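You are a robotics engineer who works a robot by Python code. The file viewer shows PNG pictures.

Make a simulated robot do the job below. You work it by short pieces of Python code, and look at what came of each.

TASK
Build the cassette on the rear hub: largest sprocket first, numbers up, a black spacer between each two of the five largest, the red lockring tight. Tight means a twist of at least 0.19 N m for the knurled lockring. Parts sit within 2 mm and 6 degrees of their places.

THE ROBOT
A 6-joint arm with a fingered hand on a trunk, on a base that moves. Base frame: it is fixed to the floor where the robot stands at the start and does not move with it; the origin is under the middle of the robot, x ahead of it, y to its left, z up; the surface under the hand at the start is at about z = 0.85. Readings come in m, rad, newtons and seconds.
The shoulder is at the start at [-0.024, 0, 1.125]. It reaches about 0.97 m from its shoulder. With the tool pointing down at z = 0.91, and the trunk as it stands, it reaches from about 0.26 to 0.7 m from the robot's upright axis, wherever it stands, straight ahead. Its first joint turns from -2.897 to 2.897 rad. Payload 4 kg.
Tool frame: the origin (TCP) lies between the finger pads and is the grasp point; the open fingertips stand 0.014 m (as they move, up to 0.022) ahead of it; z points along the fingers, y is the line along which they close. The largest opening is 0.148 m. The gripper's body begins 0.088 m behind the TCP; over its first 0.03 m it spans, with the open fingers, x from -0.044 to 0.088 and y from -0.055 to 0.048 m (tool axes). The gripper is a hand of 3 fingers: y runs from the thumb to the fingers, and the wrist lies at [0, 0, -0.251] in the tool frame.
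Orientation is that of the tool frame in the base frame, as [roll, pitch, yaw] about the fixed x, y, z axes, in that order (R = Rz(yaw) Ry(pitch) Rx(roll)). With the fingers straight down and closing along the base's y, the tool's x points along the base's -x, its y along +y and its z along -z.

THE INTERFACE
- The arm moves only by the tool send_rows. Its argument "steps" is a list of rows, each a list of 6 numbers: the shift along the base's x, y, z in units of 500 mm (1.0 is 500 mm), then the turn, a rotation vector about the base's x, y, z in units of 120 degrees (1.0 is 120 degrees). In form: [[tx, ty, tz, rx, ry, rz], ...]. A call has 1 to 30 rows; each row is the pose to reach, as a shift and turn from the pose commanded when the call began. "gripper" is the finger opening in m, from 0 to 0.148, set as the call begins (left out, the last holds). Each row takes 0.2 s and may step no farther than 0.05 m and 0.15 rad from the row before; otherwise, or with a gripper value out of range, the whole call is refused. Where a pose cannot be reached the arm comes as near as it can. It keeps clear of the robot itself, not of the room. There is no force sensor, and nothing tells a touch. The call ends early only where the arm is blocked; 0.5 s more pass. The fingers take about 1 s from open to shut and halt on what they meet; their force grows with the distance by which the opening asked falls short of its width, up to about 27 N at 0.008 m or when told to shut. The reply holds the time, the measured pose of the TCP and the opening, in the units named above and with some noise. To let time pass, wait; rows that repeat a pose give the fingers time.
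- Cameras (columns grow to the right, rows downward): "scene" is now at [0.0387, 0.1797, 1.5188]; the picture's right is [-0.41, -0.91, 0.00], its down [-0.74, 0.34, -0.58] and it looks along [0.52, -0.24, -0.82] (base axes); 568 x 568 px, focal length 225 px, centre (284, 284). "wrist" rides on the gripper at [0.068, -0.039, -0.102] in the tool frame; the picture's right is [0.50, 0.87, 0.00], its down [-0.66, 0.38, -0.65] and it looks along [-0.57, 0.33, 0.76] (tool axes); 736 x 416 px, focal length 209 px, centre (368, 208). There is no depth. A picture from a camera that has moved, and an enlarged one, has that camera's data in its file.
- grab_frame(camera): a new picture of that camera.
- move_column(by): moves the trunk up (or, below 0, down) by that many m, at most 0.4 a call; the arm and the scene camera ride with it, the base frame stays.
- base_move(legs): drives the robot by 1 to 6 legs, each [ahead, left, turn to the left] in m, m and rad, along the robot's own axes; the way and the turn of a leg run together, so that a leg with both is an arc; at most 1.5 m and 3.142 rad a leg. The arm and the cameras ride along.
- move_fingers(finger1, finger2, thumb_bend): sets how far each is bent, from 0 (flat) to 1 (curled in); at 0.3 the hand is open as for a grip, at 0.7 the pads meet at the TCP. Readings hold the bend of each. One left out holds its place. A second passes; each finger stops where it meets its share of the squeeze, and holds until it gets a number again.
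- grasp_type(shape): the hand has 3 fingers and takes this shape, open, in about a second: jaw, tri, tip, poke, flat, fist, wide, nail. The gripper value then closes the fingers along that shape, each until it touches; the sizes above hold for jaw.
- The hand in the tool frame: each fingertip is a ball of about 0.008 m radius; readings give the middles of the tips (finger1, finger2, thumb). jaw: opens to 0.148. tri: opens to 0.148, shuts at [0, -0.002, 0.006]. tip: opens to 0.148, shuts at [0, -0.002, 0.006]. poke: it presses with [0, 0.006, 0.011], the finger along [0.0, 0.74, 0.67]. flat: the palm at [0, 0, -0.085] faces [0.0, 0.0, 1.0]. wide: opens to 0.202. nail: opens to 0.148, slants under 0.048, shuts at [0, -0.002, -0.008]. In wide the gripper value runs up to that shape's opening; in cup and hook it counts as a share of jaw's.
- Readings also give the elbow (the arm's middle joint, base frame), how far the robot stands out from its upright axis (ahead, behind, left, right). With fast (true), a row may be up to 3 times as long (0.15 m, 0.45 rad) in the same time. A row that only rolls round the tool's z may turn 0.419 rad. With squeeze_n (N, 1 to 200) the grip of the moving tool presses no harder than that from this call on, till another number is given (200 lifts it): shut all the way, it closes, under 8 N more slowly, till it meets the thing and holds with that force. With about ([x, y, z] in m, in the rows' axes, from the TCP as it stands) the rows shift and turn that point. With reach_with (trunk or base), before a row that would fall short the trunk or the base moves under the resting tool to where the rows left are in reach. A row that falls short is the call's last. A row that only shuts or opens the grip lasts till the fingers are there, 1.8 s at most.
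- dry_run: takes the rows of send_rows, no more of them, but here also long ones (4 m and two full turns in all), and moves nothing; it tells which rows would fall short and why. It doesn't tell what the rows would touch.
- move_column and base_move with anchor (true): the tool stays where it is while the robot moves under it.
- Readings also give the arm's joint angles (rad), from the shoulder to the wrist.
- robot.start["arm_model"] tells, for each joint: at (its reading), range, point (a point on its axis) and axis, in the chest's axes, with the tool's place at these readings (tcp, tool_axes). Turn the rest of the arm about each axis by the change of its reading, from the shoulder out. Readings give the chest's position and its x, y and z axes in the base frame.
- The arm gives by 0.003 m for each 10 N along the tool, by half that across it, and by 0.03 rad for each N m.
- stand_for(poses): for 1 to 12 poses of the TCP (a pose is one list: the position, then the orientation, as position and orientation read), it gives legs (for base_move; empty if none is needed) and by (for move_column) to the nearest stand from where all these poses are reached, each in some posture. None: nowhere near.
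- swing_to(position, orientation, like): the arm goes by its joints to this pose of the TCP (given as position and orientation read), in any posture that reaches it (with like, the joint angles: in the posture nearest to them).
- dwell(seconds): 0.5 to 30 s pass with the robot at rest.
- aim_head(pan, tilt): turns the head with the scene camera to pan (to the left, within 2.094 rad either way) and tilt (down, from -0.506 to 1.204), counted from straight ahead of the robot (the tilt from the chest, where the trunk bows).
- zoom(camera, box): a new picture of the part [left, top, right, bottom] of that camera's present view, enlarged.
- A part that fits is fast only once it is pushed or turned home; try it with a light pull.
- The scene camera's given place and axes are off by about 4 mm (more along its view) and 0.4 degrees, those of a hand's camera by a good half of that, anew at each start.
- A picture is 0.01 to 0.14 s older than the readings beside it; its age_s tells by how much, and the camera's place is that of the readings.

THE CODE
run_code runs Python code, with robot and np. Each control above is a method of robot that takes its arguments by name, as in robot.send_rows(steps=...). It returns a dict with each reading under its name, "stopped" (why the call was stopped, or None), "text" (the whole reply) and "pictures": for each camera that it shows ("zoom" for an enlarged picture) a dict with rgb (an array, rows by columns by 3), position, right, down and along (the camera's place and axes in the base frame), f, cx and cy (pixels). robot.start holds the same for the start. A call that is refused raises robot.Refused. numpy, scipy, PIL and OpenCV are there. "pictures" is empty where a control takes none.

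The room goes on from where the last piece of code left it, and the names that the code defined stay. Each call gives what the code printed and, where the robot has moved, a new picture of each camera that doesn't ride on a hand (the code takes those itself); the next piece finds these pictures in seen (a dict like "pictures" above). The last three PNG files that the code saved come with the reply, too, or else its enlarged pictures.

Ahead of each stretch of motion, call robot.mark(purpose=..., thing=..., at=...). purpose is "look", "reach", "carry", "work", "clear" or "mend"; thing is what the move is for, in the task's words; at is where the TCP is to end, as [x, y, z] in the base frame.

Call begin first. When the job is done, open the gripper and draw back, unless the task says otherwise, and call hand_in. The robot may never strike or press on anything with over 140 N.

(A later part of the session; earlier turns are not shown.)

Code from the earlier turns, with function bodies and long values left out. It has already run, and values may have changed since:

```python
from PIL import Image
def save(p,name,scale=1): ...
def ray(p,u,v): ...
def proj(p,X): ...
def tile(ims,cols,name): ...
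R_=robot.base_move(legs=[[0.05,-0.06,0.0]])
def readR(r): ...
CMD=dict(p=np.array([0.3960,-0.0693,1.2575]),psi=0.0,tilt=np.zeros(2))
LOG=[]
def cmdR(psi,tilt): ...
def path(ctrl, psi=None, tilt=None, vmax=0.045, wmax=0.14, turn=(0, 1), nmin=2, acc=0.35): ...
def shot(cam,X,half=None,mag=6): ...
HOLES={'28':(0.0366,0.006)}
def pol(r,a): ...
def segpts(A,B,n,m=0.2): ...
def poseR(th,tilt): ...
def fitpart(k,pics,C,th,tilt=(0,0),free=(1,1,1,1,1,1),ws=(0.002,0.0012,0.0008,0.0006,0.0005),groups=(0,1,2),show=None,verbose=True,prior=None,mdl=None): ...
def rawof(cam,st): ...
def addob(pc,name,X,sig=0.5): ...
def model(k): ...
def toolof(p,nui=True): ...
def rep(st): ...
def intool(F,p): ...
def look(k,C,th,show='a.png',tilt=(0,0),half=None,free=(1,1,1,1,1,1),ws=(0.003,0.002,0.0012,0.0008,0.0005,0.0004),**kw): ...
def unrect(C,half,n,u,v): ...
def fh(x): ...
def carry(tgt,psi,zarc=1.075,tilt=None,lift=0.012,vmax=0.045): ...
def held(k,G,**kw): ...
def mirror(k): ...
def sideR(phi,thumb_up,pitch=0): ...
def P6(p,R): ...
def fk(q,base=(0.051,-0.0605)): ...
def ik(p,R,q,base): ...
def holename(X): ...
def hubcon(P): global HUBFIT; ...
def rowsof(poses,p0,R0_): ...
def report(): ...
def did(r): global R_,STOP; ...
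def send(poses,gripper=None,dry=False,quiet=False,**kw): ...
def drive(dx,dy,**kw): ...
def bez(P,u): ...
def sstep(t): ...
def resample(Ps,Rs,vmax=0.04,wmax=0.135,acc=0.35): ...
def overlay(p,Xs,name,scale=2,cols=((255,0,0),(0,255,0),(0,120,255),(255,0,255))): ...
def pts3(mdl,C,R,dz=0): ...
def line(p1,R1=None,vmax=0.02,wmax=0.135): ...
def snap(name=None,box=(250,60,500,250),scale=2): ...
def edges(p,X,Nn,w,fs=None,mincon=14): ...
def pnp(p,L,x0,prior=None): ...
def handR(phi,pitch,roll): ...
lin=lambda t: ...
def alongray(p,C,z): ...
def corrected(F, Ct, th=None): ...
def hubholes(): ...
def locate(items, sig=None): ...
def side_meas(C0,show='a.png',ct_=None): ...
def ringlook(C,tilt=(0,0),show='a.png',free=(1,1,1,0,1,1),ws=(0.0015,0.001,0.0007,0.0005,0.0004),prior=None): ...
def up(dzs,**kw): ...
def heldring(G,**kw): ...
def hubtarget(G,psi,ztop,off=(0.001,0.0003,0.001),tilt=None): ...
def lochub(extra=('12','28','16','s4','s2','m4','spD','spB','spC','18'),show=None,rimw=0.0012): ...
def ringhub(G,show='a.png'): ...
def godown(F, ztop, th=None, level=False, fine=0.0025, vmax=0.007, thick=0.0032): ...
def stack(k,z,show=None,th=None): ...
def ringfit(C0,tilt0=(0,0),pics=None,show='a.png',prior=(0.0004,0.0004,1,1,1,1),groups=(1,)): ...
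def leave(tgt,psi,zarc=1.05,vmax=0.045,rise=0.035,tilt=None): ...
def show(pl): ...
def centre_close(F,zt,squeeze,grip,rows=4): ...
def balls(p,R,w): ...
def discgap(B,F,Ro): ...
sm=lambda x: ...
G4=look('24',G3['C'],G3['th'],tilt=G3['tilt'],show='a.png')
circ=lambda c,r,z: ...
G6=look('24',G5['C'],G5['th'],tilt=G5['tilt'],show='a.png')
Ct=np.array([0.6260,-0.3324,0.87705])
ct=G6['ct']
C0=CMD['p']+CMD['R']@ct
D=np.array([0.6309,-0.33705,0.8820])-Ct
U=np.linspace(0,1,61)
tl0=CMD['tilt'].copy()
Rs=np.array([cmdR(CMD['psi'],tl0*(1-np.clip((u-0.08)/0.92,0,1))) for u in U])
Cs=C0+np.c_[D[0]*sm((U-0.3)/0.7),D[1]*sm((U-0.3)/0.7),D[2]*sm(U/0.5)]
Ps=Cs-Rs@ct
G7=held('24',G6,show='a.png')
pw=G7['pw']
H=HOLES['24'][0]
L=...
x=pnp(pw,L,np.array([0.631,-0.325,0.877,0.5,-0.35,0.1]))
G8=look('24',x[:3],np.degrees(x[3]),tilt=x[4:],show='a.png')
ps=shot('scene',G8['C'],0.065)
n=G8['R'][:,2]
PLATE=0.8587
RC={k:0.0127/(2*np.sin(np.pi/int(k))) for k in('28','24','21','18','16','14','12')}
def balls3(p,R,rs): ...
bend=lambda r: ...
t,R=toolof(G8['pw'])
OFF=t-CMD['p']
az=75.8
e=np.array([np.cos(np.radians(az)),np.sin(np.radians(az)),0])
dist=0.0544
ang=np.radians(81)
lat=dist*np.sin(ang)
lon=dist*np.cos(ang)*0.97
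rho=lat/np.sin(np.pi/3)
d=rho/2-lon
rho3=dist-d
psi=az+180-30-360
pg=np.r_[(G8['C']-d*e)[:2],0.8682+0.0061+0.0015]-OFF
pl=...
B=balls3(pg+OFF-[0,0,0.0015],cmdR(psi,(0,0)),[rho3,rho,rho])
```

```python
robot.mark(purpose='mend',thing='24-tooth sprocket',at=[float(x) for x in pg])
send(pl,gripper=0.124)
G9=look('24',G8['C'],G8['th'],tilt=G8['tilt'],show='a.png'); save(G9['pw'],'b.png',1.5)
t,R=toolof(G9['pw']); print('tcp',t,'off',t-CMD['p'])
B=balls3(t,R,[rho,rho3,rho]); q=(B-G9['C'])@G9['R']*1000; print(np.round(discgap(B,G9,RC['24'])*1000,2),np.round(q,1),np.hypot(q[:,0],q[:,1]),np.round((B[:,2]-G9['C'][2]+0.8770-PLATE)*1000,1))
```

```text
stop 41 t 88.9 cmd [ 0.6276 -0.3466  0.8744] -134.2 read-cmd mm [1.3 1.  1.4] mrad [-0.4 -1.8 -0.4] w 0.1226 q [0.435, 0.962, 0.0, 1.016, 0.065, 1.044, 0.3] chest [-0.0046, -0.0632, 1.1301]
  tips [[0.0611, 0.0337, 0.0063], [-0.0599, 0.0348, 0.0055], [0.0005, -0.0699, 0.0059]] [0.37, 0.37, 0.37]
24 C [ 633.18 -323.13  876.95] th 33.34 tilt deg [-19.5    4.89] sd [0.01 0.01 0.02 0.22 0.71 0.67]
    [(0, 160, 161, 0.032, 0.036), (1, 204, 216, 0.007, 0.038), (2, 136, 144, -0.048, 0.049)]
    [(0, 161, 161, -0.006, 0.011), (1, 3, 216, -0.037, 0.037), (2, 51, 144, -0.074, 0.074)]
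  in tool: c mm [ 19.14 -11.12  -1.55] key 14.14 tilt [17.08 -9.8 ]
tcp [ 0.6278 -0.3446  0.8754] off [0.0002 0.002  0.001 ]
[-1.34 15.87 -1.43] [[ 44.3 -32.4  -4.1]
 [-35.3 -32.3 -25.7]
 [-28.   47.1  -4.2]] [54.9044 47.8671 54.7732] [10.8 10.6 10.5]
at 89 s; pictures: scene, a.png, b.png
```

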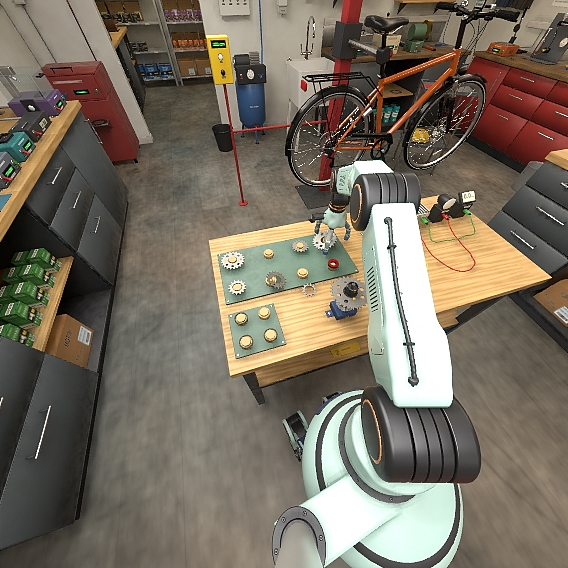

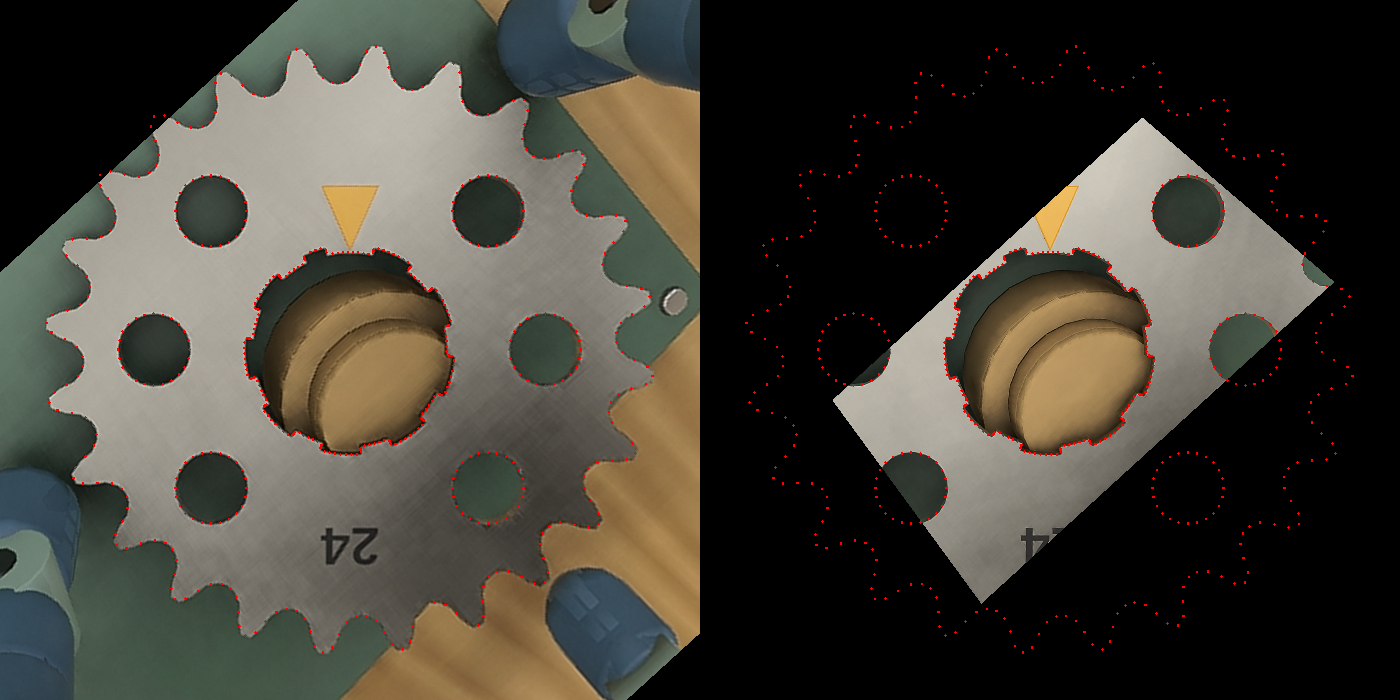

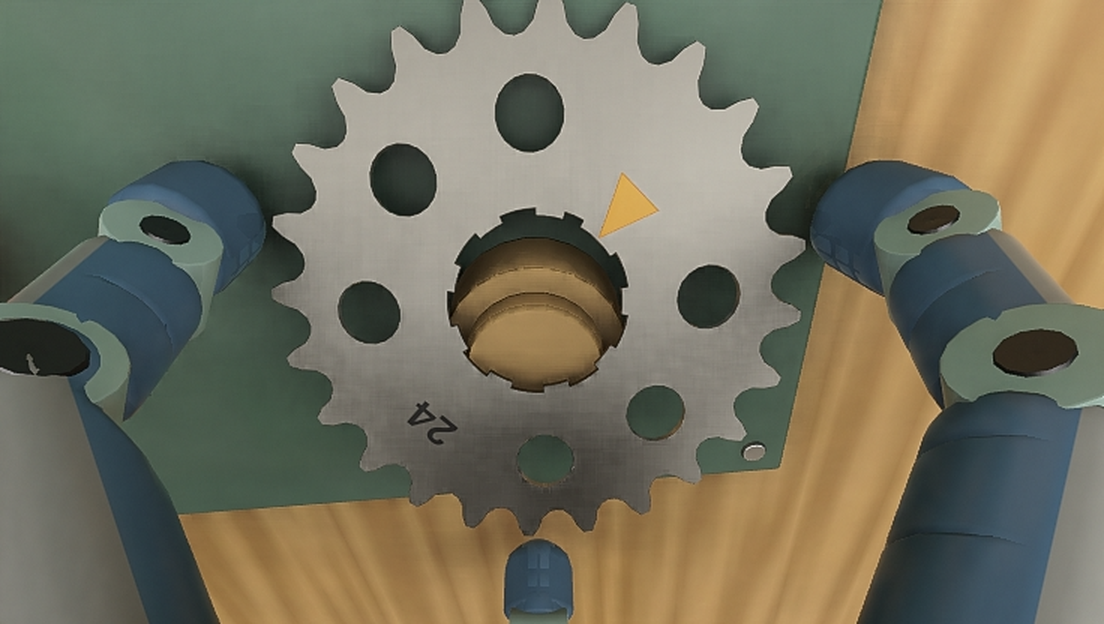

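```python
dl=-0.0025*e+np.array([0,0,-0.0015]); rho3=0.0298
B=balls3(t+dl,R,[rho,rho3,rho]); q=(B-G9['C'])@G9['R']*1000; print(np.round(discgap(B,G9,RC['24'])*1000,2),np.round(q,1),np.hypot(q[:,0],q[:,1]),np.linalg.norm((B-G9['C'])[:,:2],axis=1))
p=CMD['p']+dl
robot.mark(purpose='mend',thing='24-tooth sprocket',at=[float(x) for x in p])
send([(p,CMD['psi'],CMD['tilt'])],squeeze_n=1.5)
r=robot.move_fingers(finger1=float(bend(rho)),finger2=float(bend(rho3)),thumb_bend=float(bend(rho))); did(r); report()
G10=look('24',G9['C'],G9['th'],tilt=G9['tilt'],show='a.png'); save(G10['pw'],'b.png',1.5)
tp=np.array(R_['fingertips']); print(np.hypot(tp[:,0],tp[:,1]))
ps=shot('scene',G10['C'],0.09); save(ps,'c.png',1.5)
```

```text
[-0.53 17.51 -0.58] [[ 43.  -33.6  -6.3]
 [-35.4 -32.4 -27.3]
 [-29.4  45.8  -6.5]] [54.5705 47.9774 54.4332] [0.0542 0.0544 0.054 ]
stop 42 t 89.4 cmd [ 0.627  -0.349   0.8729] -134.2 read-cmd mm [1.8 1.7 0.4] mrad [ 0.3 -1.1 -2.4] w 0.1226 q [0.438, 0.965, 0.0, 1.016, 0.065, 1.04, 0.298] chest [-0.0046, -0.0633, 1.1301]
  tips [[0.0611, 0.0337, 0.0063], [-0.0599, 0.0348, 0.0055], [0.0005, -0.0699, 0.0059]] [0.37, 0.37, 0.37]
stop 43 t 90.7 cmd [ 0.627  -0.349   0.8729] -134.2 read-cmd mm [1.9 2.  0.6] mrad [ 0.3 -1.1 -2.4] w 0.1 q [0.438, 0.965, 0.0, 1.016, 0.065, 1.04, 0.298] chest [-0.0046, -0.0632, 1.1301]
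  tips [[0.0551, 0.0322, 0.006], [-0.0546, 0.0331, 0.0057], [0.0002, -0.0675, 0.0062]] [0.39, 0.4, 0.38]
24 C [ 633.76 -325.02  877.11] th 33.42 tilt deg [-19.55   4.86] sd [0.01 0.01 0.01 0.22 0.69 0.67]
    [(0, 160, 161, 0.04, 0.042), (1, 208, 216, 0.011, 0.035), (2, 138, 144, -0.047, 0.05)]
    [(0, 161, 161, -0.006, 0.014), (2, 58, 144, -0.079, 0.079)]
  in tool: c mm [ 21.06 -12.03  -3.36] key 14.09 tilt [17.05 -9.83]
[0.0638 0.0638 0.0675]
at 91 s; pictures: scene, a.png, b.png, c.png
```

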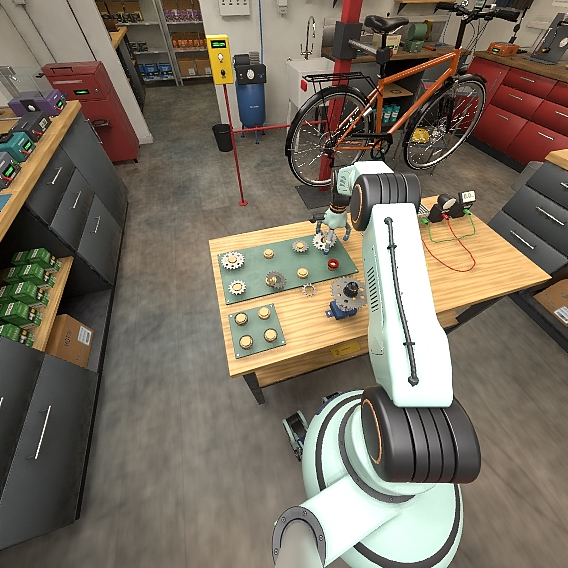

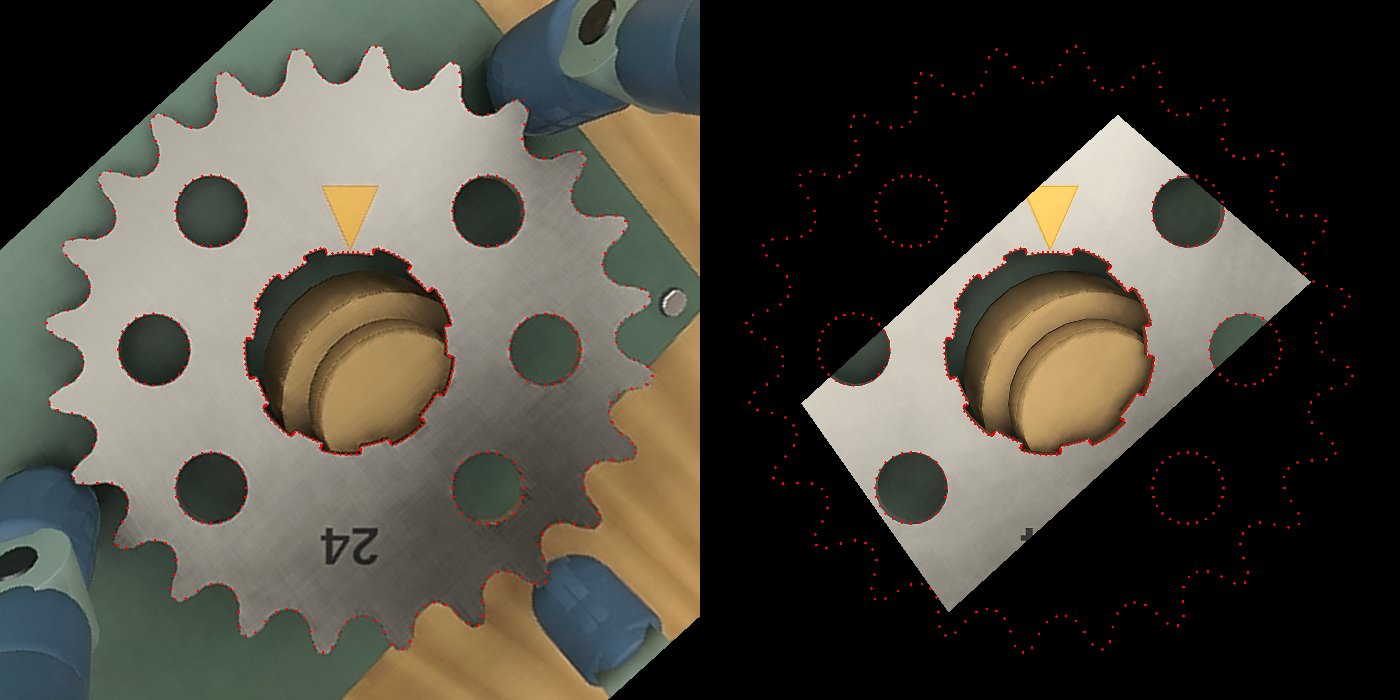

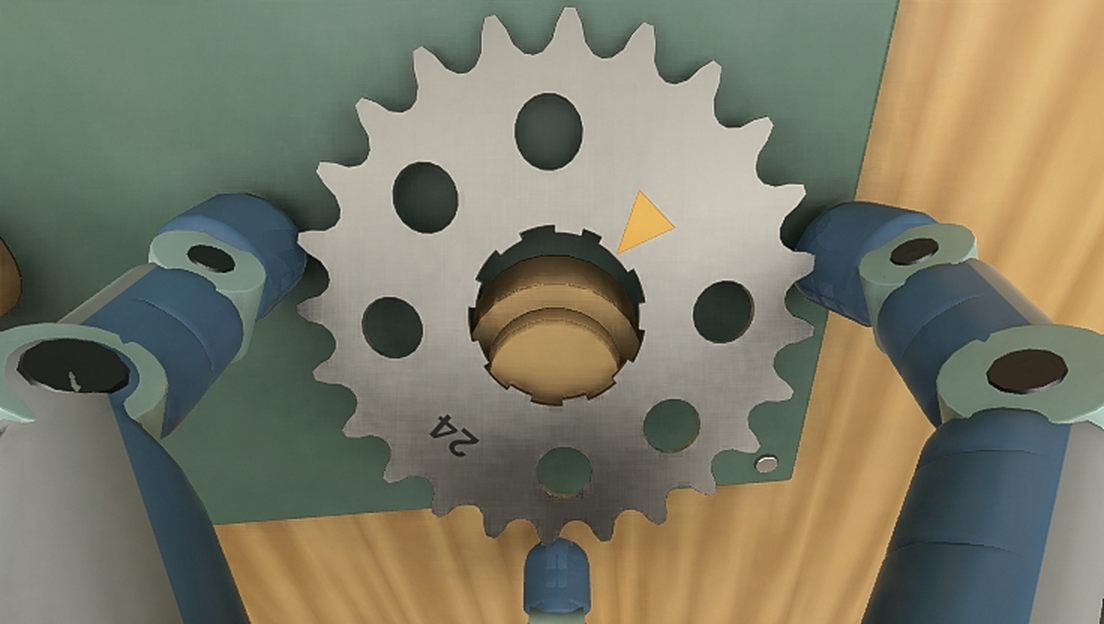

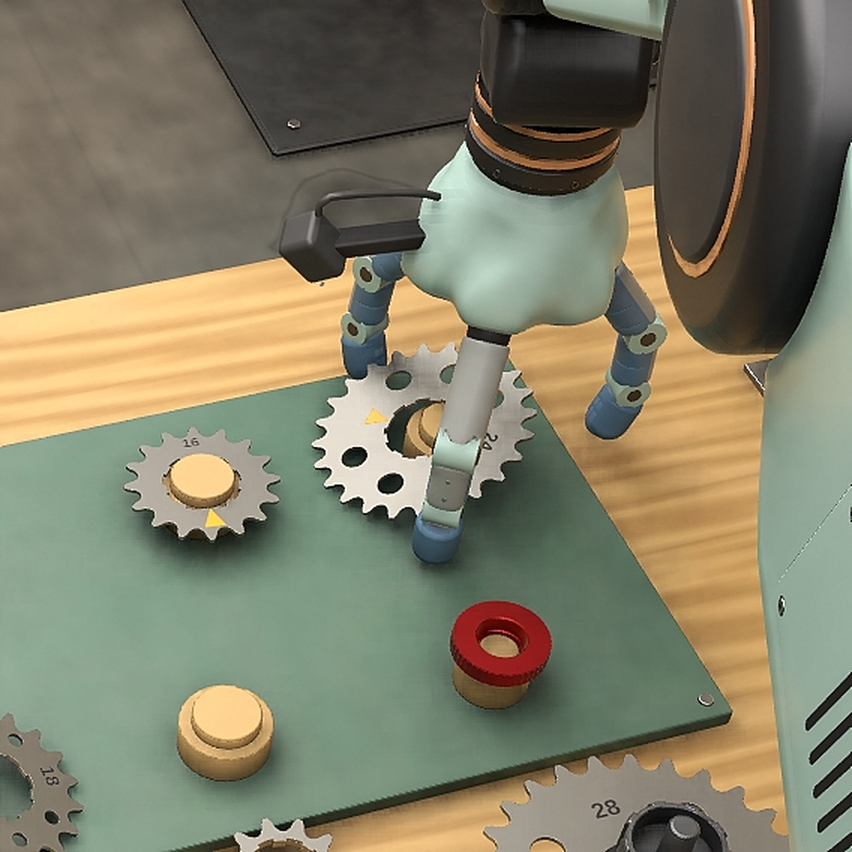

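```python
send([(CMD['p']+[0,0,0.0004],CMD['psi'],CMD['tilt'])],squeeze_n=5)
r=robot.move_fingers(finger1=float(bend(0.0623)),finger2=float(bend(rho3)),thumb_bend=float(bend(0.0623))); did(r); report()
G10=look('24',G10['C'],G10['th'],tilt=G10['tilt'],show=None); save(G10['pw'],'b.png',1.5)
tp=np.array(R_['fingertips']); print(np.hypot(tp[:,0],tp[:,1]))
ps=shot('scene',G10['C'],0.09); save(ps,'c.png',1.5)
```

```text
stop 44 t 91.4 cmd [ 0.627  -0.349   0.8733] -134.2 read-cmd mm [1.5 1.1 0.3] mrad [ 0.3 -1.1 -2.4] w 0.0968 q [0.438, 0.963, 0.0, 1.016, 0.065, 1.042, 0.298] chest [-0.0046, -0.0632, 1.1301]
  tips [[0.0543, 0.0321, 0.0061], [-0.0477, 0.0269, 0.0049], [0.0004, -0.0647, 0.0057]] [0.4, 0.45, 0.4]
stop 45 t 92.3 cmd [ 0.627  -0.349   0.8733] -134.2 read-cmd mm [1.4 1.1 0.6] mrad [ 0.3 -1.1 -2.4] w 0.0959 q [0.438, 0.963, 0.0, 1.016, 0.065, 1.042, 0.298] chest [-0.0047, -0.0632, 1.1301]
  tips [[0.0563, 0.0322, 0.0063], [-0.0395, 0.0225, 0.0067], [0.0007, -0.0641, 0.0064]] [0.4, 0.5, 0.42]
24 C [ 634.57 -324.53  877.18] th 34.02 tilt deg [-20.05   4.25] sd [0.01 0.01 0.02 0.23 0.7  0.68]
    [(0, 160, 161, 0.037, 0.038), (1, 203, 216, 0.012, 0.036), (2, 138, 144, -0.047, 0.055)]
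    [(0, 161, 161, -0.008, 0.013), (2, 54, 144, -0.078, 0.078)]
  in tool: c mm [ 20.84 -11.38  -2.62] key 13.56 tilt [ 16.94 -10.63]
[0.0649 0.0455 0.0641]
at 92 s; pictures: scene, b.png, c.png
```

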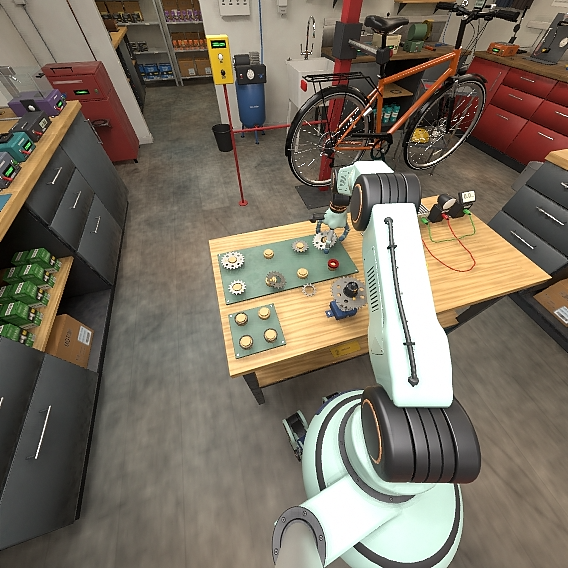

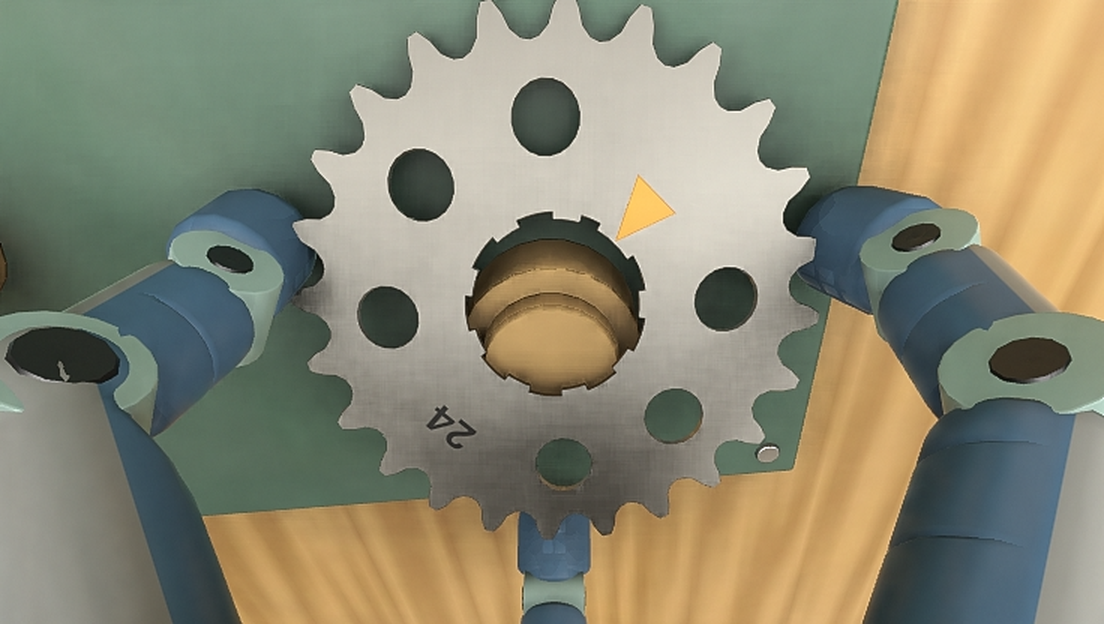

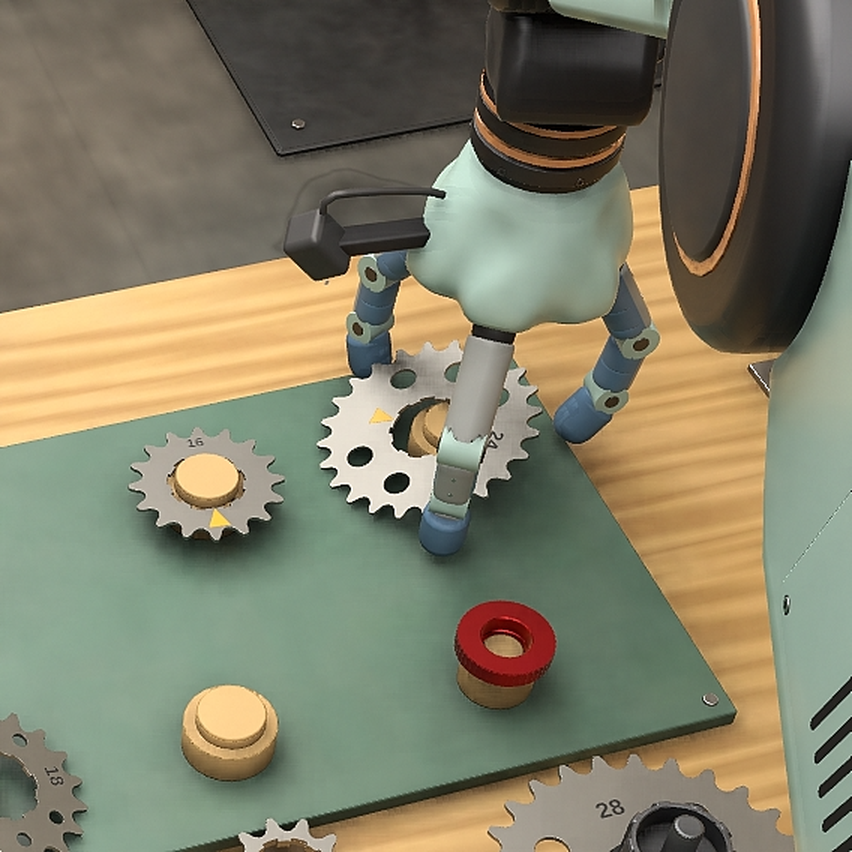

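```python
def tipfit(P0,show=None):
    # fit each fingertip ball (radial place and height in the tool frame) from the wrist picture is not possible for hidden parts; draw the readings instead
    t,R=toolof(P0); ims=[]
    for q in np.array(R_['fingertips']):
        B=t+R@q; p=shot('wrist',B,0.02); d=B-p['position']; d/=np.linalg.norm(d); e1=np.cross(d,[0,0,1]); e1/=np.linalg.norm(e1); e2=np.cross(d,e1); a=np.linspace(0,6.283,60)
        ims.append(overlay(p,[B+0.008*(np.cos(a)[:,None]*e1+np.sin(a)[:,None]*e2),B[None]],None,scale=1))
    tile(ims,2,show)
def rel(G,k):
    tp=np.array(R_['fingertips']); q=(tp-G['ct'])@G['Rt']*1000; rr=np.hypot(q[:,0],q[:,1]); h=-q[:,2]-1.8
    print('tips: radial',np.round(rr,1),'below bottom face',np.round(h,1),'gap',np.round(np.hypot(rr-RC[k]*1000,np.maximum(h,np.maximum(q[:,2],0)))-8,1),'angle',np.round(np.degrees(np.arctan2(q[:,1],q[:,0]))))
rel(G10,'24'); tipfit(G10['pw'],'a.png')
```

```text
tips: radial [56.6 61.6 57. ] below bottom face [ 4.2 31.1  2.8] gap [ 0.9 25.7  0.8] angle [ -36. -139.  120.]
at 92 s; pictures: a.png
```

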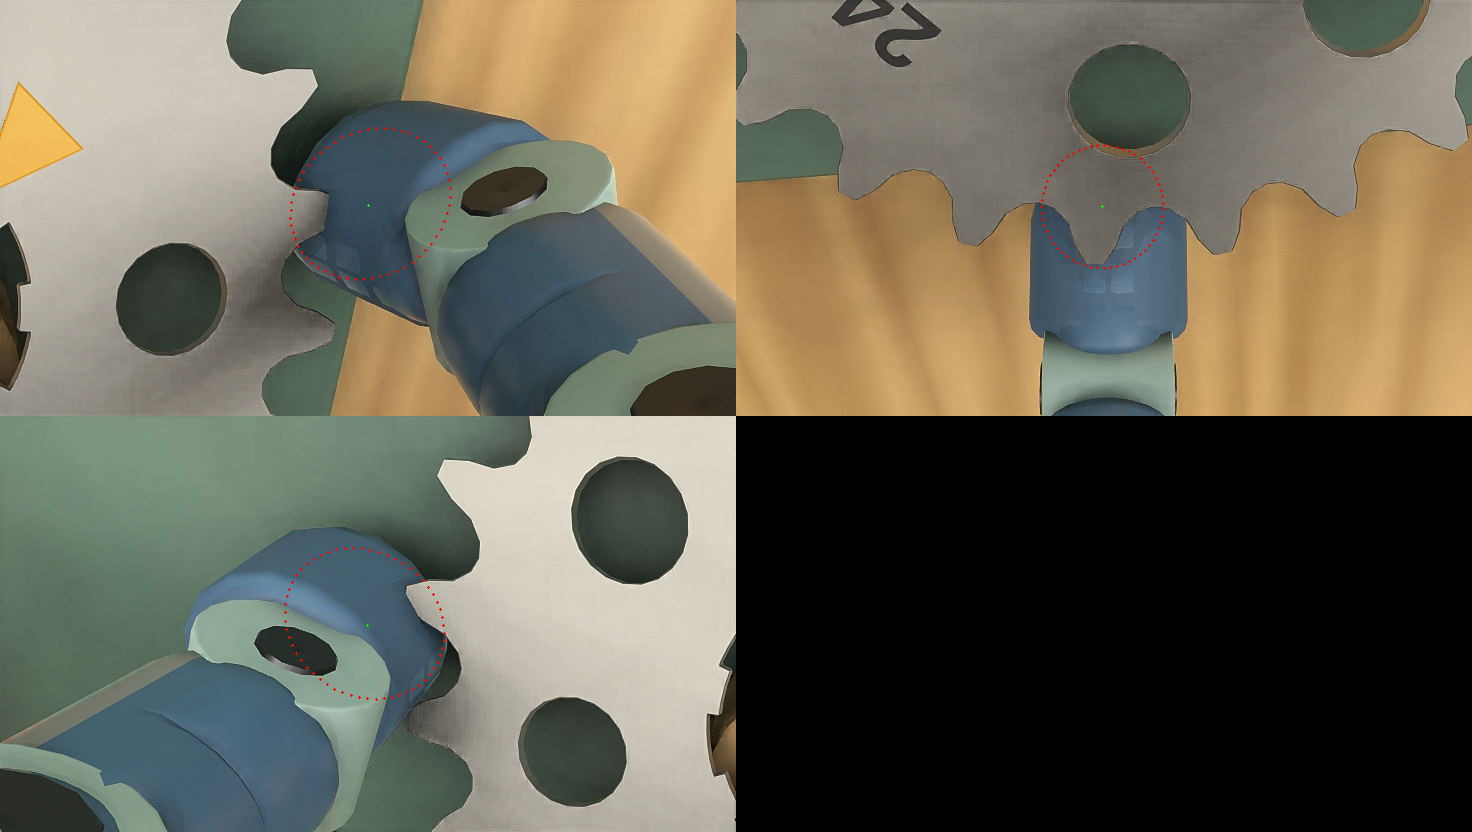

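```python
def jointpos(p,u,v,lat=0.0085):
    t,R=toolof(p); o,d=ray(p,u,v); o=R.T@(o-t); d=R.T@d
    er=np.array([np.cos(np.pi/6),np.sin(np.pi/6),0]); en=np.array([0.5,-np.cos(np.pi/6),0])
    X=o+d*(lat-o@en)/(d@en); return X@er*1000,X[2]*1000
for nm,G_,uv,rho_ in(('G7',G7,(927,163),51.6),('G6',G6,(961,148),56.2),('G4',G4,(996,149),62.6),('G10',G10,(917,236),64.3),('G9',G9,(933,217),69.8)):
    r_,z_=jointpos(G_['pw'],uv[0]/1.5,uv[1]/1.5); print(nm,rho_,round(r_,1),round(z_,1),'len',round(np.hypot(r_-rho_,z_-6.1),1),'lean',round(np.degrees(np.arctan2(r_-rho_,6.1-z_)),1))
for nm,G_,uv in(('G7',G7,(1080,295)),('G10',G10,(1030,360)),('G9',G9,(1035,353))):
    print(nm,np.round(jointpos(G_['pw'],uv[0]/1.5,uv[1]/1.5,0.010),1))
tp=np.array(R_['fingertips']); t,R=toolof(G10['pw']); B=t+R@tp[1]
ps=shot('scene',B,0.03); a=np.linspace(0,6.283,60); d=B-ps['position']; d/=np.linalg.norm(d); e1=np.cross(d,[0,0,1]); e1/=np.linalg.norm(e1); e2=np.cross(d,e1)
u,v=proj(ps,B)[0]
Image.fromarray(overlay(ps,[B+0.008*(np.cos(a)[:,None]*e1+np.sin(a)[:,None]*e2)],None,scale=6)[int(v*6)-600:int(v*6)+200,int(u*6)-300:int(u*6)+500]).save('a.png')
```

```text
G7 51.6 62.6 -13.6 len 22.6 lean 29.1
G6 56.2 65.9 -13.8 len 22.2 lean 26.1
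G4 62.6 70.0 -14.9 len 22.3 lean 19.3
G10 64.3 70.9 -14.7 len 21.8 lean 17.6
G9 69.8 74.0 -15.1 len 21.6 lean 11.1
G7 [ 63.5 -48.1]
G10 [ 67.4 -49.5]
G9 [ 67.9 -50.1]
at 92 s; pictures: a.png
```

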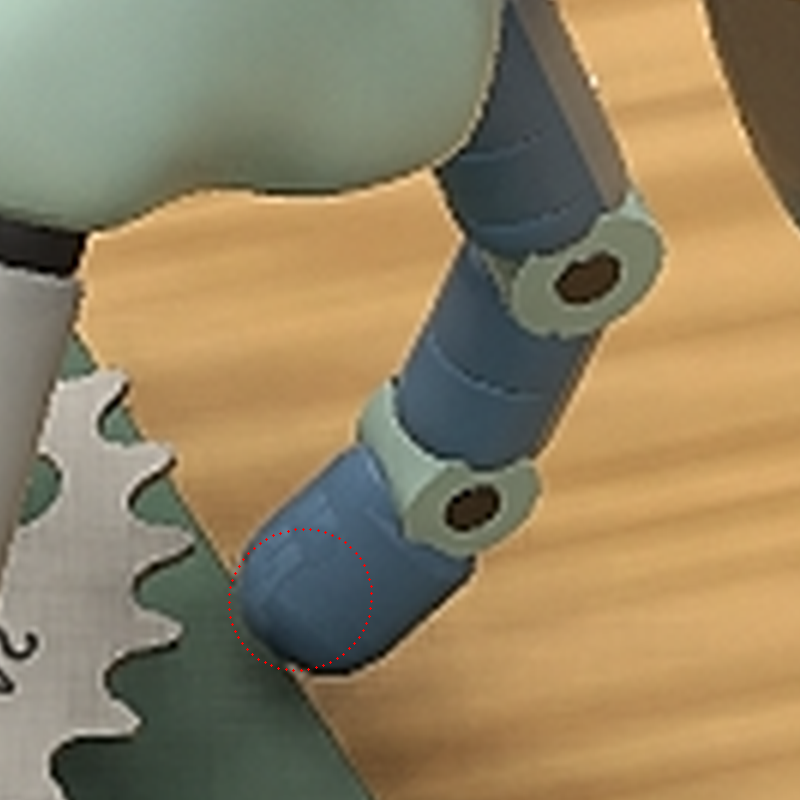

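```python
for s,c,r in LOG:
    tp=np.array(r['fingertips'])*1000
    print(s,r['t'],np.round(c['p'],4),'pos',r['position'],'w',r['width'],'rho',np.round(np.hypot(tp[:,0],tp[:,1]),1),'z',np.round(tp[:,2],1))
for n in('F28','Fh','G28','Fm','G','G2','Fsp'):
    g=globals()[n]; print(n,{k:(np.round(v,4) if k!='Rt' else np.round(np.degrees(v[:2,2]),2)) for k,v in g.items() if k in('C','ct','Rt')})
```

```text
2 4.4 [ 0.6651 -0.0901  0.945 ] pos [0.6643, -0.0874, 0.9441] w 0.1295 rho [74.  74.1 74.4] z [6.5 5.8 6.2]
3 5.6 [ 0.6678 -0.0903  0.8797] pos [0.6676, -0.091, 0.8777] w 0.1295 rho [74.  74.1 74.4] z [6.5 5.8 6.2]
4 6.7 [ 0.6672 -0.0883  0.8792] pos [0.6667, -0.0887, 0.8782] w 0.1134 rho [64.7 64.7 65.7] z [6.1 5.5 6.1]
5 12.4 [ 0.3394 -0.2198  1.0035] pos [0.3394, -0.2202, 1.015] w 0.0 rho [8.1 4.1 8.4] z [6.9 4.  5.3]
6 13.9 [ 0.315 -0.215  1.07 ] pos [0.3165, -0.2139, 1.0703] w 0.0 rho [6.3 4.9 8.4] z [6.5 7.1 5.3]
7 16.2 [ 0.0426 -0.3246  1.07  ] pos [0.0431, -0.324, 1.0711] w 0.0 rho [6.3 4.9 8.4] z [6.5 7.1 5.3]
8 20.2 [ 0.4331 -0.0576  0.885 ] pos [0.434, -0.0569, 0.8846] w 0.0 rho [6.3 4.9 8.4] z [6.5 7.1 5.3]
9 22.8 [ 0.373  -0.088   0.8612] pos [0.3751, -0.0867, 0.8663] w 0.0 rho [6.2 5.9 6.7] z [7.  6.4 5.8]
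10 25.0 [ 0.2695 -0.088   0.863 ] pos [0.2696, -0.0861, 0.8668] w 0.0 rho [6.2 5.9 6.7] z [7.  6.4 5.8]
11 26.4 [ 0.2695 -0.088   0.97  ] pos [0.2693, -0.0852, 0.971] w 0.0 rho [6.3 5.9 6.7] z [6.6 6.4 5.8]
12 30.2 [ 0.1945 -0.0754  0.8527] pos [0.1947, -0.0747, 0.8531] w 0.0405 rho [28.2 27.8 27.4] z [6.5 6.2 5.4]
13 31.5 [ 0.2351 -0.0811  0.8534] pos [0.2366, -0.0808, 0.8557] w 0.0405 rho [28.2 27.8 27.4] z [6.5 6.2 5.4]
14 33.8 [ 0.2351 -0.0811  0.8534] pos [0.2363, -0.0806, 0.8556] w 0.0024 rho [6.  6.2 8.7] z [5.  5.  5.3]
15 35.1 [ 0.2351 -0.0811  0.8654] pos [0.2349, -0.0795, 0.8659] w 0.0026 rho [6.  5.5 8.7] z [5.  4.7 5.3]
16 36.4 [ 0.2381 -0.0811  0.8934] pos [0.2385, -0.0809, 0.8942] w 0.0027 rho [6.  5.5 8.7] z [5.  4.7 5.3]
17 37.9 [ 0.2381 -0.0811  0.8934] pos [0.2386, -0.0809, 0.8941] w 0.0027 rho [6.  5.5 8.7] z [5.  4.7 5.3]
18 44.1 [ 0.3067 -0.2457  1.0154] pos [0.3063, -0.2448, 1.0154] w 0.0029 rho [6.  5.5 8.2] z [5.  4.7 4.7]
19 45.4 [ 0.3055 -0.2465  0.9957] pos [0.3057, -0.246, 0.9969] w 0.0029 rho [6.  5.5 8.2] z [5.  4.7 4.7]
20 47.3 [ 0.3049 -0.2475  0.9857] pos [0.3054, -0.2465, 0.9863] w 0.0029 rho [6.  5.5 8.2] z [5.  4.7 4.7]
21 48.5 [ 0.3049 -0.2475  0.9682] pos [0.3061, -0.245, 0.9696] w 0.0029 rho [6.  5.5 8.2] z [5.  4.7 4.7]
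22 50.4 [ 0.2533 -0.2869  0.9674] pos [0.2552, -0.2858, 0.9682] w 0.0607 rho [38.5 37.4 38.2] z [6.1 5.2 5.4]
23 55.1 [ 0.175 -0.085  1.06 ] pos [0.1759, -0.0846, 1.062] w 0.0607 rho [38.5 37.4 38.2] z [6.1 5.2 5.4]
24 57.6 [0.4442 0.0195 1.06  ] pos [0.4448, 0.0187, 1.0617] w 0.0607 rho [38.5 37.4 38.2] z [6.1 5.2 5.4]
25 59.3 [0.4282 0.0242 0.8795] pos [0.4299, 0.0255, 0.8818] w 0.053 rho [34.4 34.4 35.6] z [6.6 6.7 5.9]
26 60.2 [0.4272 0.0235 0.8791] pos [0.4279, 0.0239, 0.8802] w 0.0323 rho [27.1 27.3 25.8] z [6.7 6.8 7.2]
27 61.0 [0.4272 0.0235 0.8841] pos [0.4294, 0.0236, 0.8857] w 0.0367 rho [26.4 26.6 25. ] z [6.5 5.9 5.9]
28 62.1 [0.4272 0.0235 0.8991] pos [0.4292, 0.0239, 0.9005] w 0.0367 rho [26.4 26.6 25. ] z [6.5 5.9 5.9]
29 64.9 [ 0.3387 -0.2224  1.0191] pos [0.3398, -0.2225, 1.0221] w 0.0371 rho [26.5 27.  25.1] z [5.9 5.3 5. ]
30 67.7 [ 0.3386 -0.2221  0.9751] pos [0.3404, -0.2213, 0.9781] w 0.0366 rho [23.1 23.2 21.9] z [3.9 3.8 3.1]
31 69.5 [ 0.3386 -0.2221  1.0301] pos [0.3398, -0.2219, 1.0316] w 0.0659 rho [40.4 40.3 40.9] z [4.8 5.9 6.5]
32 71.8 [ 0.338  -0.2202  0.9772] pos [0.3408, -0.2197, 0.9794] w 0.0349 rho [24.1 23.2 25.4] z [5.4 5.4 4.8]
33 76.7 [ 0.6303 -0.3372  0.8747] pos [0.6319, -0.3357, 0.877] w 0.1102 rho [64.2 64.6 65. ] z [5.8 6.3 6. ]
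34 78.1 [ 0.6302 -0.3381  0.8742] pos [0.6306, -0.3378, 0.8763] w 0.0944 rho [55.1 55.  53.9] z [7.2 6.8 6.4]
35 79.1 [ 0.6302 -0.3381  0.8782] pos [0.6307, -0.337, 0.8806] w 0.0844 rho [50.8 49.9 50. ] z [6.1 5.9 6.6]
36 80.2 [ 0.6302 -0.3381  0.8782] pos [0.6308, -0.3371, 0.8807] w 0.1166 rho [65.9 67.5 67.4] z [6.3 5.8 5.9]
37 83.0 [ 0.6227 -0.3309  0.8845] pos [0.6247, -0.3302, 0.8866] w 0.1062 rho [62.4 62.8 63.2] z [6.1 5.3 6.6]
38 83.7 [ 0.6232 -0.3324  0.8804] pos [0.6244, -0.3308, 0.8856] w 0.106 rho [62.4 62.5 63.2] z [6.1 6.7 6.6]
39 84.6 [ 0.6226 -0.332   0.8816] pos [0.6248, -0.3317, 0.8826] w 0.0967 rho [56.  55.7 58.2] z [6.2 6.3 6.1]
40 86.4 [ 0.6291 -0.3383  0.8869] pos [0.6304, -0.3377, 0.8878] w 0.0879 rho [51.6 50.8 52. ] z [6.  5.6 6.5]
41 88.9 [ 0.6276 -0.3466  0.8744] pos [0.6289, -0.3456, 0.8758] w 0.1226 rho [69.8 69.3 69.9] z [6.3 5.5 5.9]
42 89.4 [ 0.627  -0.349   0.8729] pos [0.6288, -0.3473, 0.8733] w 0.1226 rho [69.8 69.3 69.9] z [6.3 5.5 5.9]
43 90.7 [ 0.627  -0.349   0.8729] pos [0.6289, -0.347, 0.8735] w 0.1 rho [63.8 63.8 67.5] z [6.  5.7 6.2]
44 91.4 [ 0.627  -0.349   0.8733] pos [0.6285, -0.3479, 0.8736] w 0.0968 rho [63.1 54.8 64.7] z [6.1 4.9 5.7]
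45 92.3 [ 0.627  -0.349   0.8733] pos [0.6284, -0.3479, 0.8739] w 0.0959 rho [64.9 45.5 64.1] z [6.3 6.7 6.4]
F28 {'C': array([ 0.6668, -0.088 ,  0.8728])}
Fh {'C': array([ 0.5482, -0.0212,  0.8746])}
G28 {'C': array([ 0.6662, -0.089 ,  0.8717]), 'ct': array([-0.0003,  0.    ,  0.005 ]), 'Rt': array([ 0.14, -0.11])}
Fm {'C': array([ 0.2777, -0.0871,  0.8486])}
G {'C': array([ 0.6267, -0.3332,  0.8774]), 'ct': array([ 0.0015, -0.0071, -0.0009]), 'Rt': array([  5.88, -18.5 ])}
G2 {'C': array([ 0.6269, -0.332 ,  0.877 ]), 'ct': array([ 0.0011, -0.0069,  0.0027]), 'Rt': array([  4.46, -18.94])}
Fsp {'C': array([ 0.3395, -0.2207,  0.9797])}
at 92 s; pictures: none, as the robot has not moved
```

```python
Gq=G10
for i in range(3):
    r=robot.dwell(seconds=0.5); did(r); tp=np.array(r['fingertips'])*1000
    print('t',r['t'],'rho',np.round(np.hypot(tp[:,0],tp[:,1]),1),np.round(tp[:,2],1),r['bend'],r['width'])
    Gq=look('24',Gq['C'],Gq['th'],tilt=Gq['tilt'],show='a.png',verbose=False); rel(Gq,'24')
G11=Gq; save(Gq['pw'],'b.png',1.5)
```

```text
t 92.8 rho [64.9 45.5 64.1] [6.3 6.7 6.4] [0.4, 0.5, 0.42] 0.096
  in tool: c mm [ 20.82 -11.39  -2.6 ] key 13.61 tilt [ 16.93 -10.74]
tips: radial [56.6 61.6 57. ] below bottom face [ 4.2 31.1  2.7] gap [ 1.  25.7  0.7] angle [ -36. -139.  120.]
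t 93.3 rho [64.9 45.5 64.1] [6.3 6.7 6.4] [0.4, 0.5, 0.42] 0.096
  in tool: c mm [ 20.82 -11.38  -2.62] key 13.6 tilt [ 16.93 -10.77]
tips: radial [56.6 61.6 57. ] below bottom face [ 4.3 31.1  2.7] gap [ 1.  25.7  0.7] angle [ -36. -139.  120.]
t 93.9 rho [64.9 45.5 64.1] [6.3 6.7 6.4] [0.4, 0.5, 0.42] 0.096
  in tool: c mm [ 20.84 -11.38  -2.63] key 13.61 tilt [ 16.94 -10.75]
tips: radial [56.6 61.6 57. ] below bottom face [ 4.3 31.1  2.7] gap [ 1.  25.7  0.8] angle [ -36. -139.  120.]
at 94 s; pictures: scene, a.png, b.png
```

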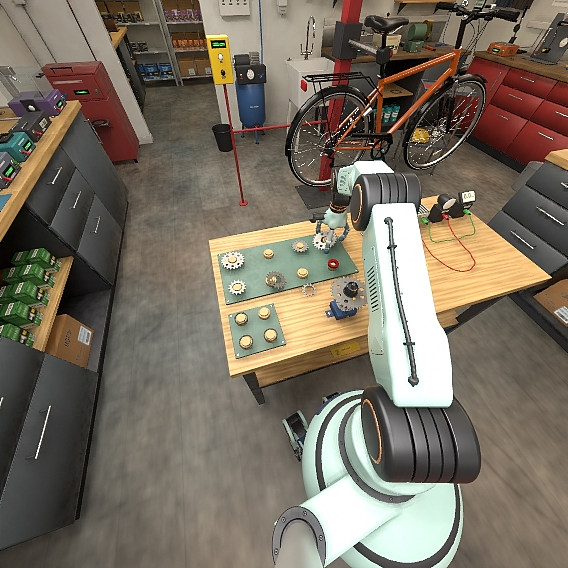

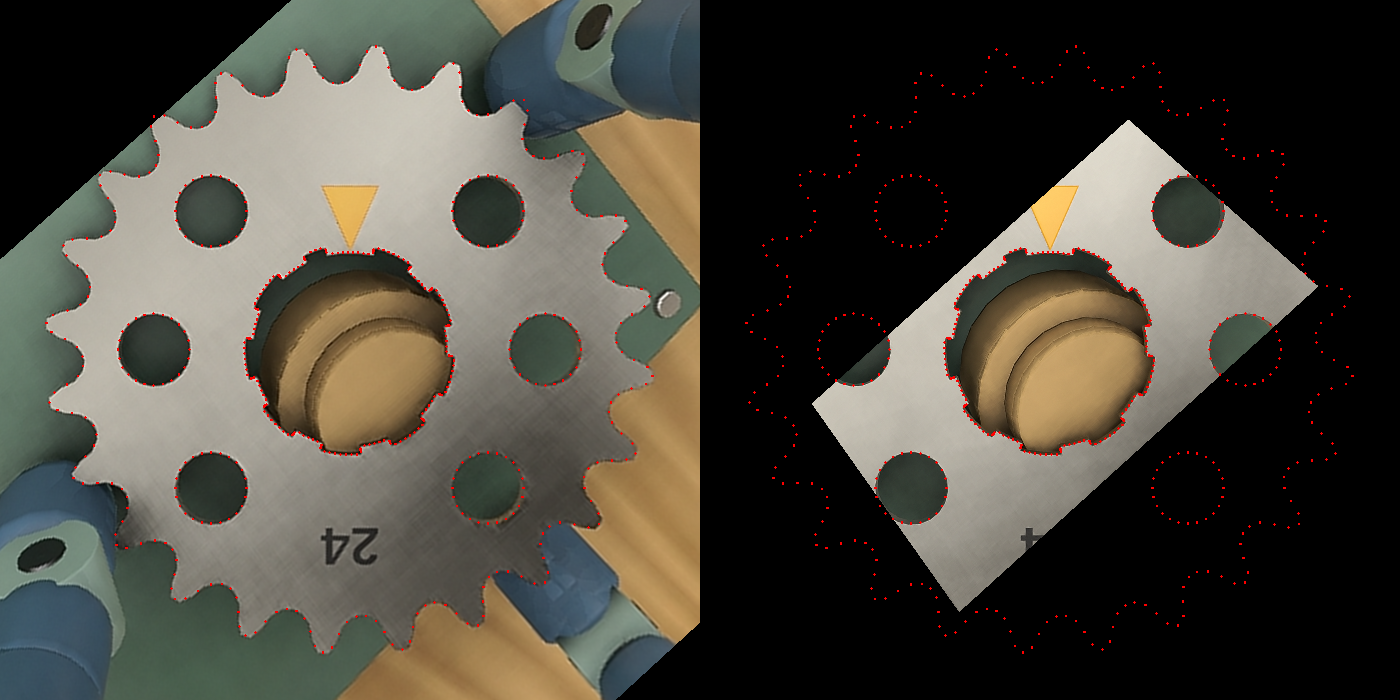

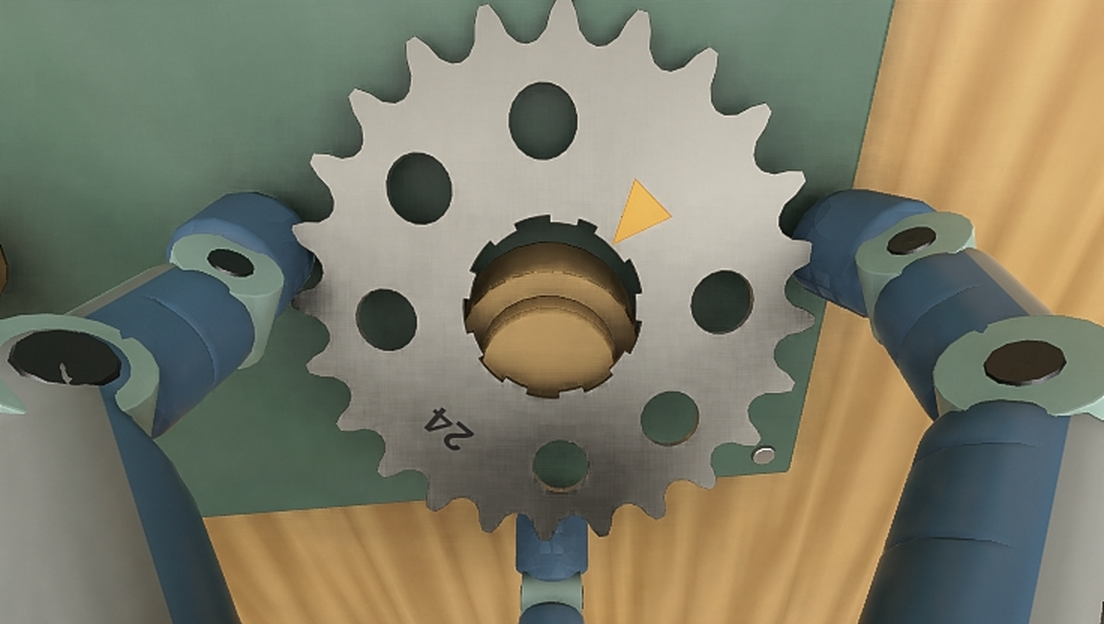

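```python
robot.mark(purpose='mend',thing='24-tooth sprocket',at=[float(x) for x in CMD['p']+[0,0,0.003]])
up([0.001,0.0022,0.003])
Gq=look('24',G11['C'],G11['th'],tilt=G11['tilt']*0.8,show='a.png',ws=(0.005,0.004,0.003,0.002,0.0012,0.0008,0.0005,0.0004)); rel(Gq,'24'); G12=Gq; save(Gq['pw'],'b.png',1.5)
```

```text
stop 49 t 94.7 cmd [ 0.627  -0.349   0.8763] -134.2 read-cmd mm [ 0.1 -1.   0.6] mrad [-1.1 -2.6 -2.4] w 0.0959 q [0.44, 0.958, 0.0, 1.018, 0.065, 1.044, 0.298] chest [-0.0047, -0.0632, 1.1301]
  tips [[0.0563, 0.0322, 0.0063], [-0.0395, 0.0225, 0.0067], [-0.0003, -0.0642, 0.0076]] [0.39, 0.5, 0.42]
24 C [ 634.09 -325.96  878.6 ] th 34.08 tilt deg [-16.17   3.07] sd [0.01 0.01 0.02 0.22 0.65 0.64]
    [(0, 160, 161, 0.034, 0.036), (1, 202, 216, 0.01, 0.036), (2, 137, 144, -0.038, 0.043)]
    [(0, 161, 161, -0.004, 0.014), (1, 1, 216, -0.013, 0.013), (2, 58, 144, -0.077, 0.077)]
  in tool: c mm [ 20.46 -10.8   -1.65] key 12.83 tilt [13.52 -8.9 ]
tips: radial [56.2 63.5 57.8] below bottom face [ 4.1 25.5  3.7] gap [ 0.6 21.5  1.8] angle [ -37. -140.  121.]
at 95 s; pictures: scene, a.png, b.png
```

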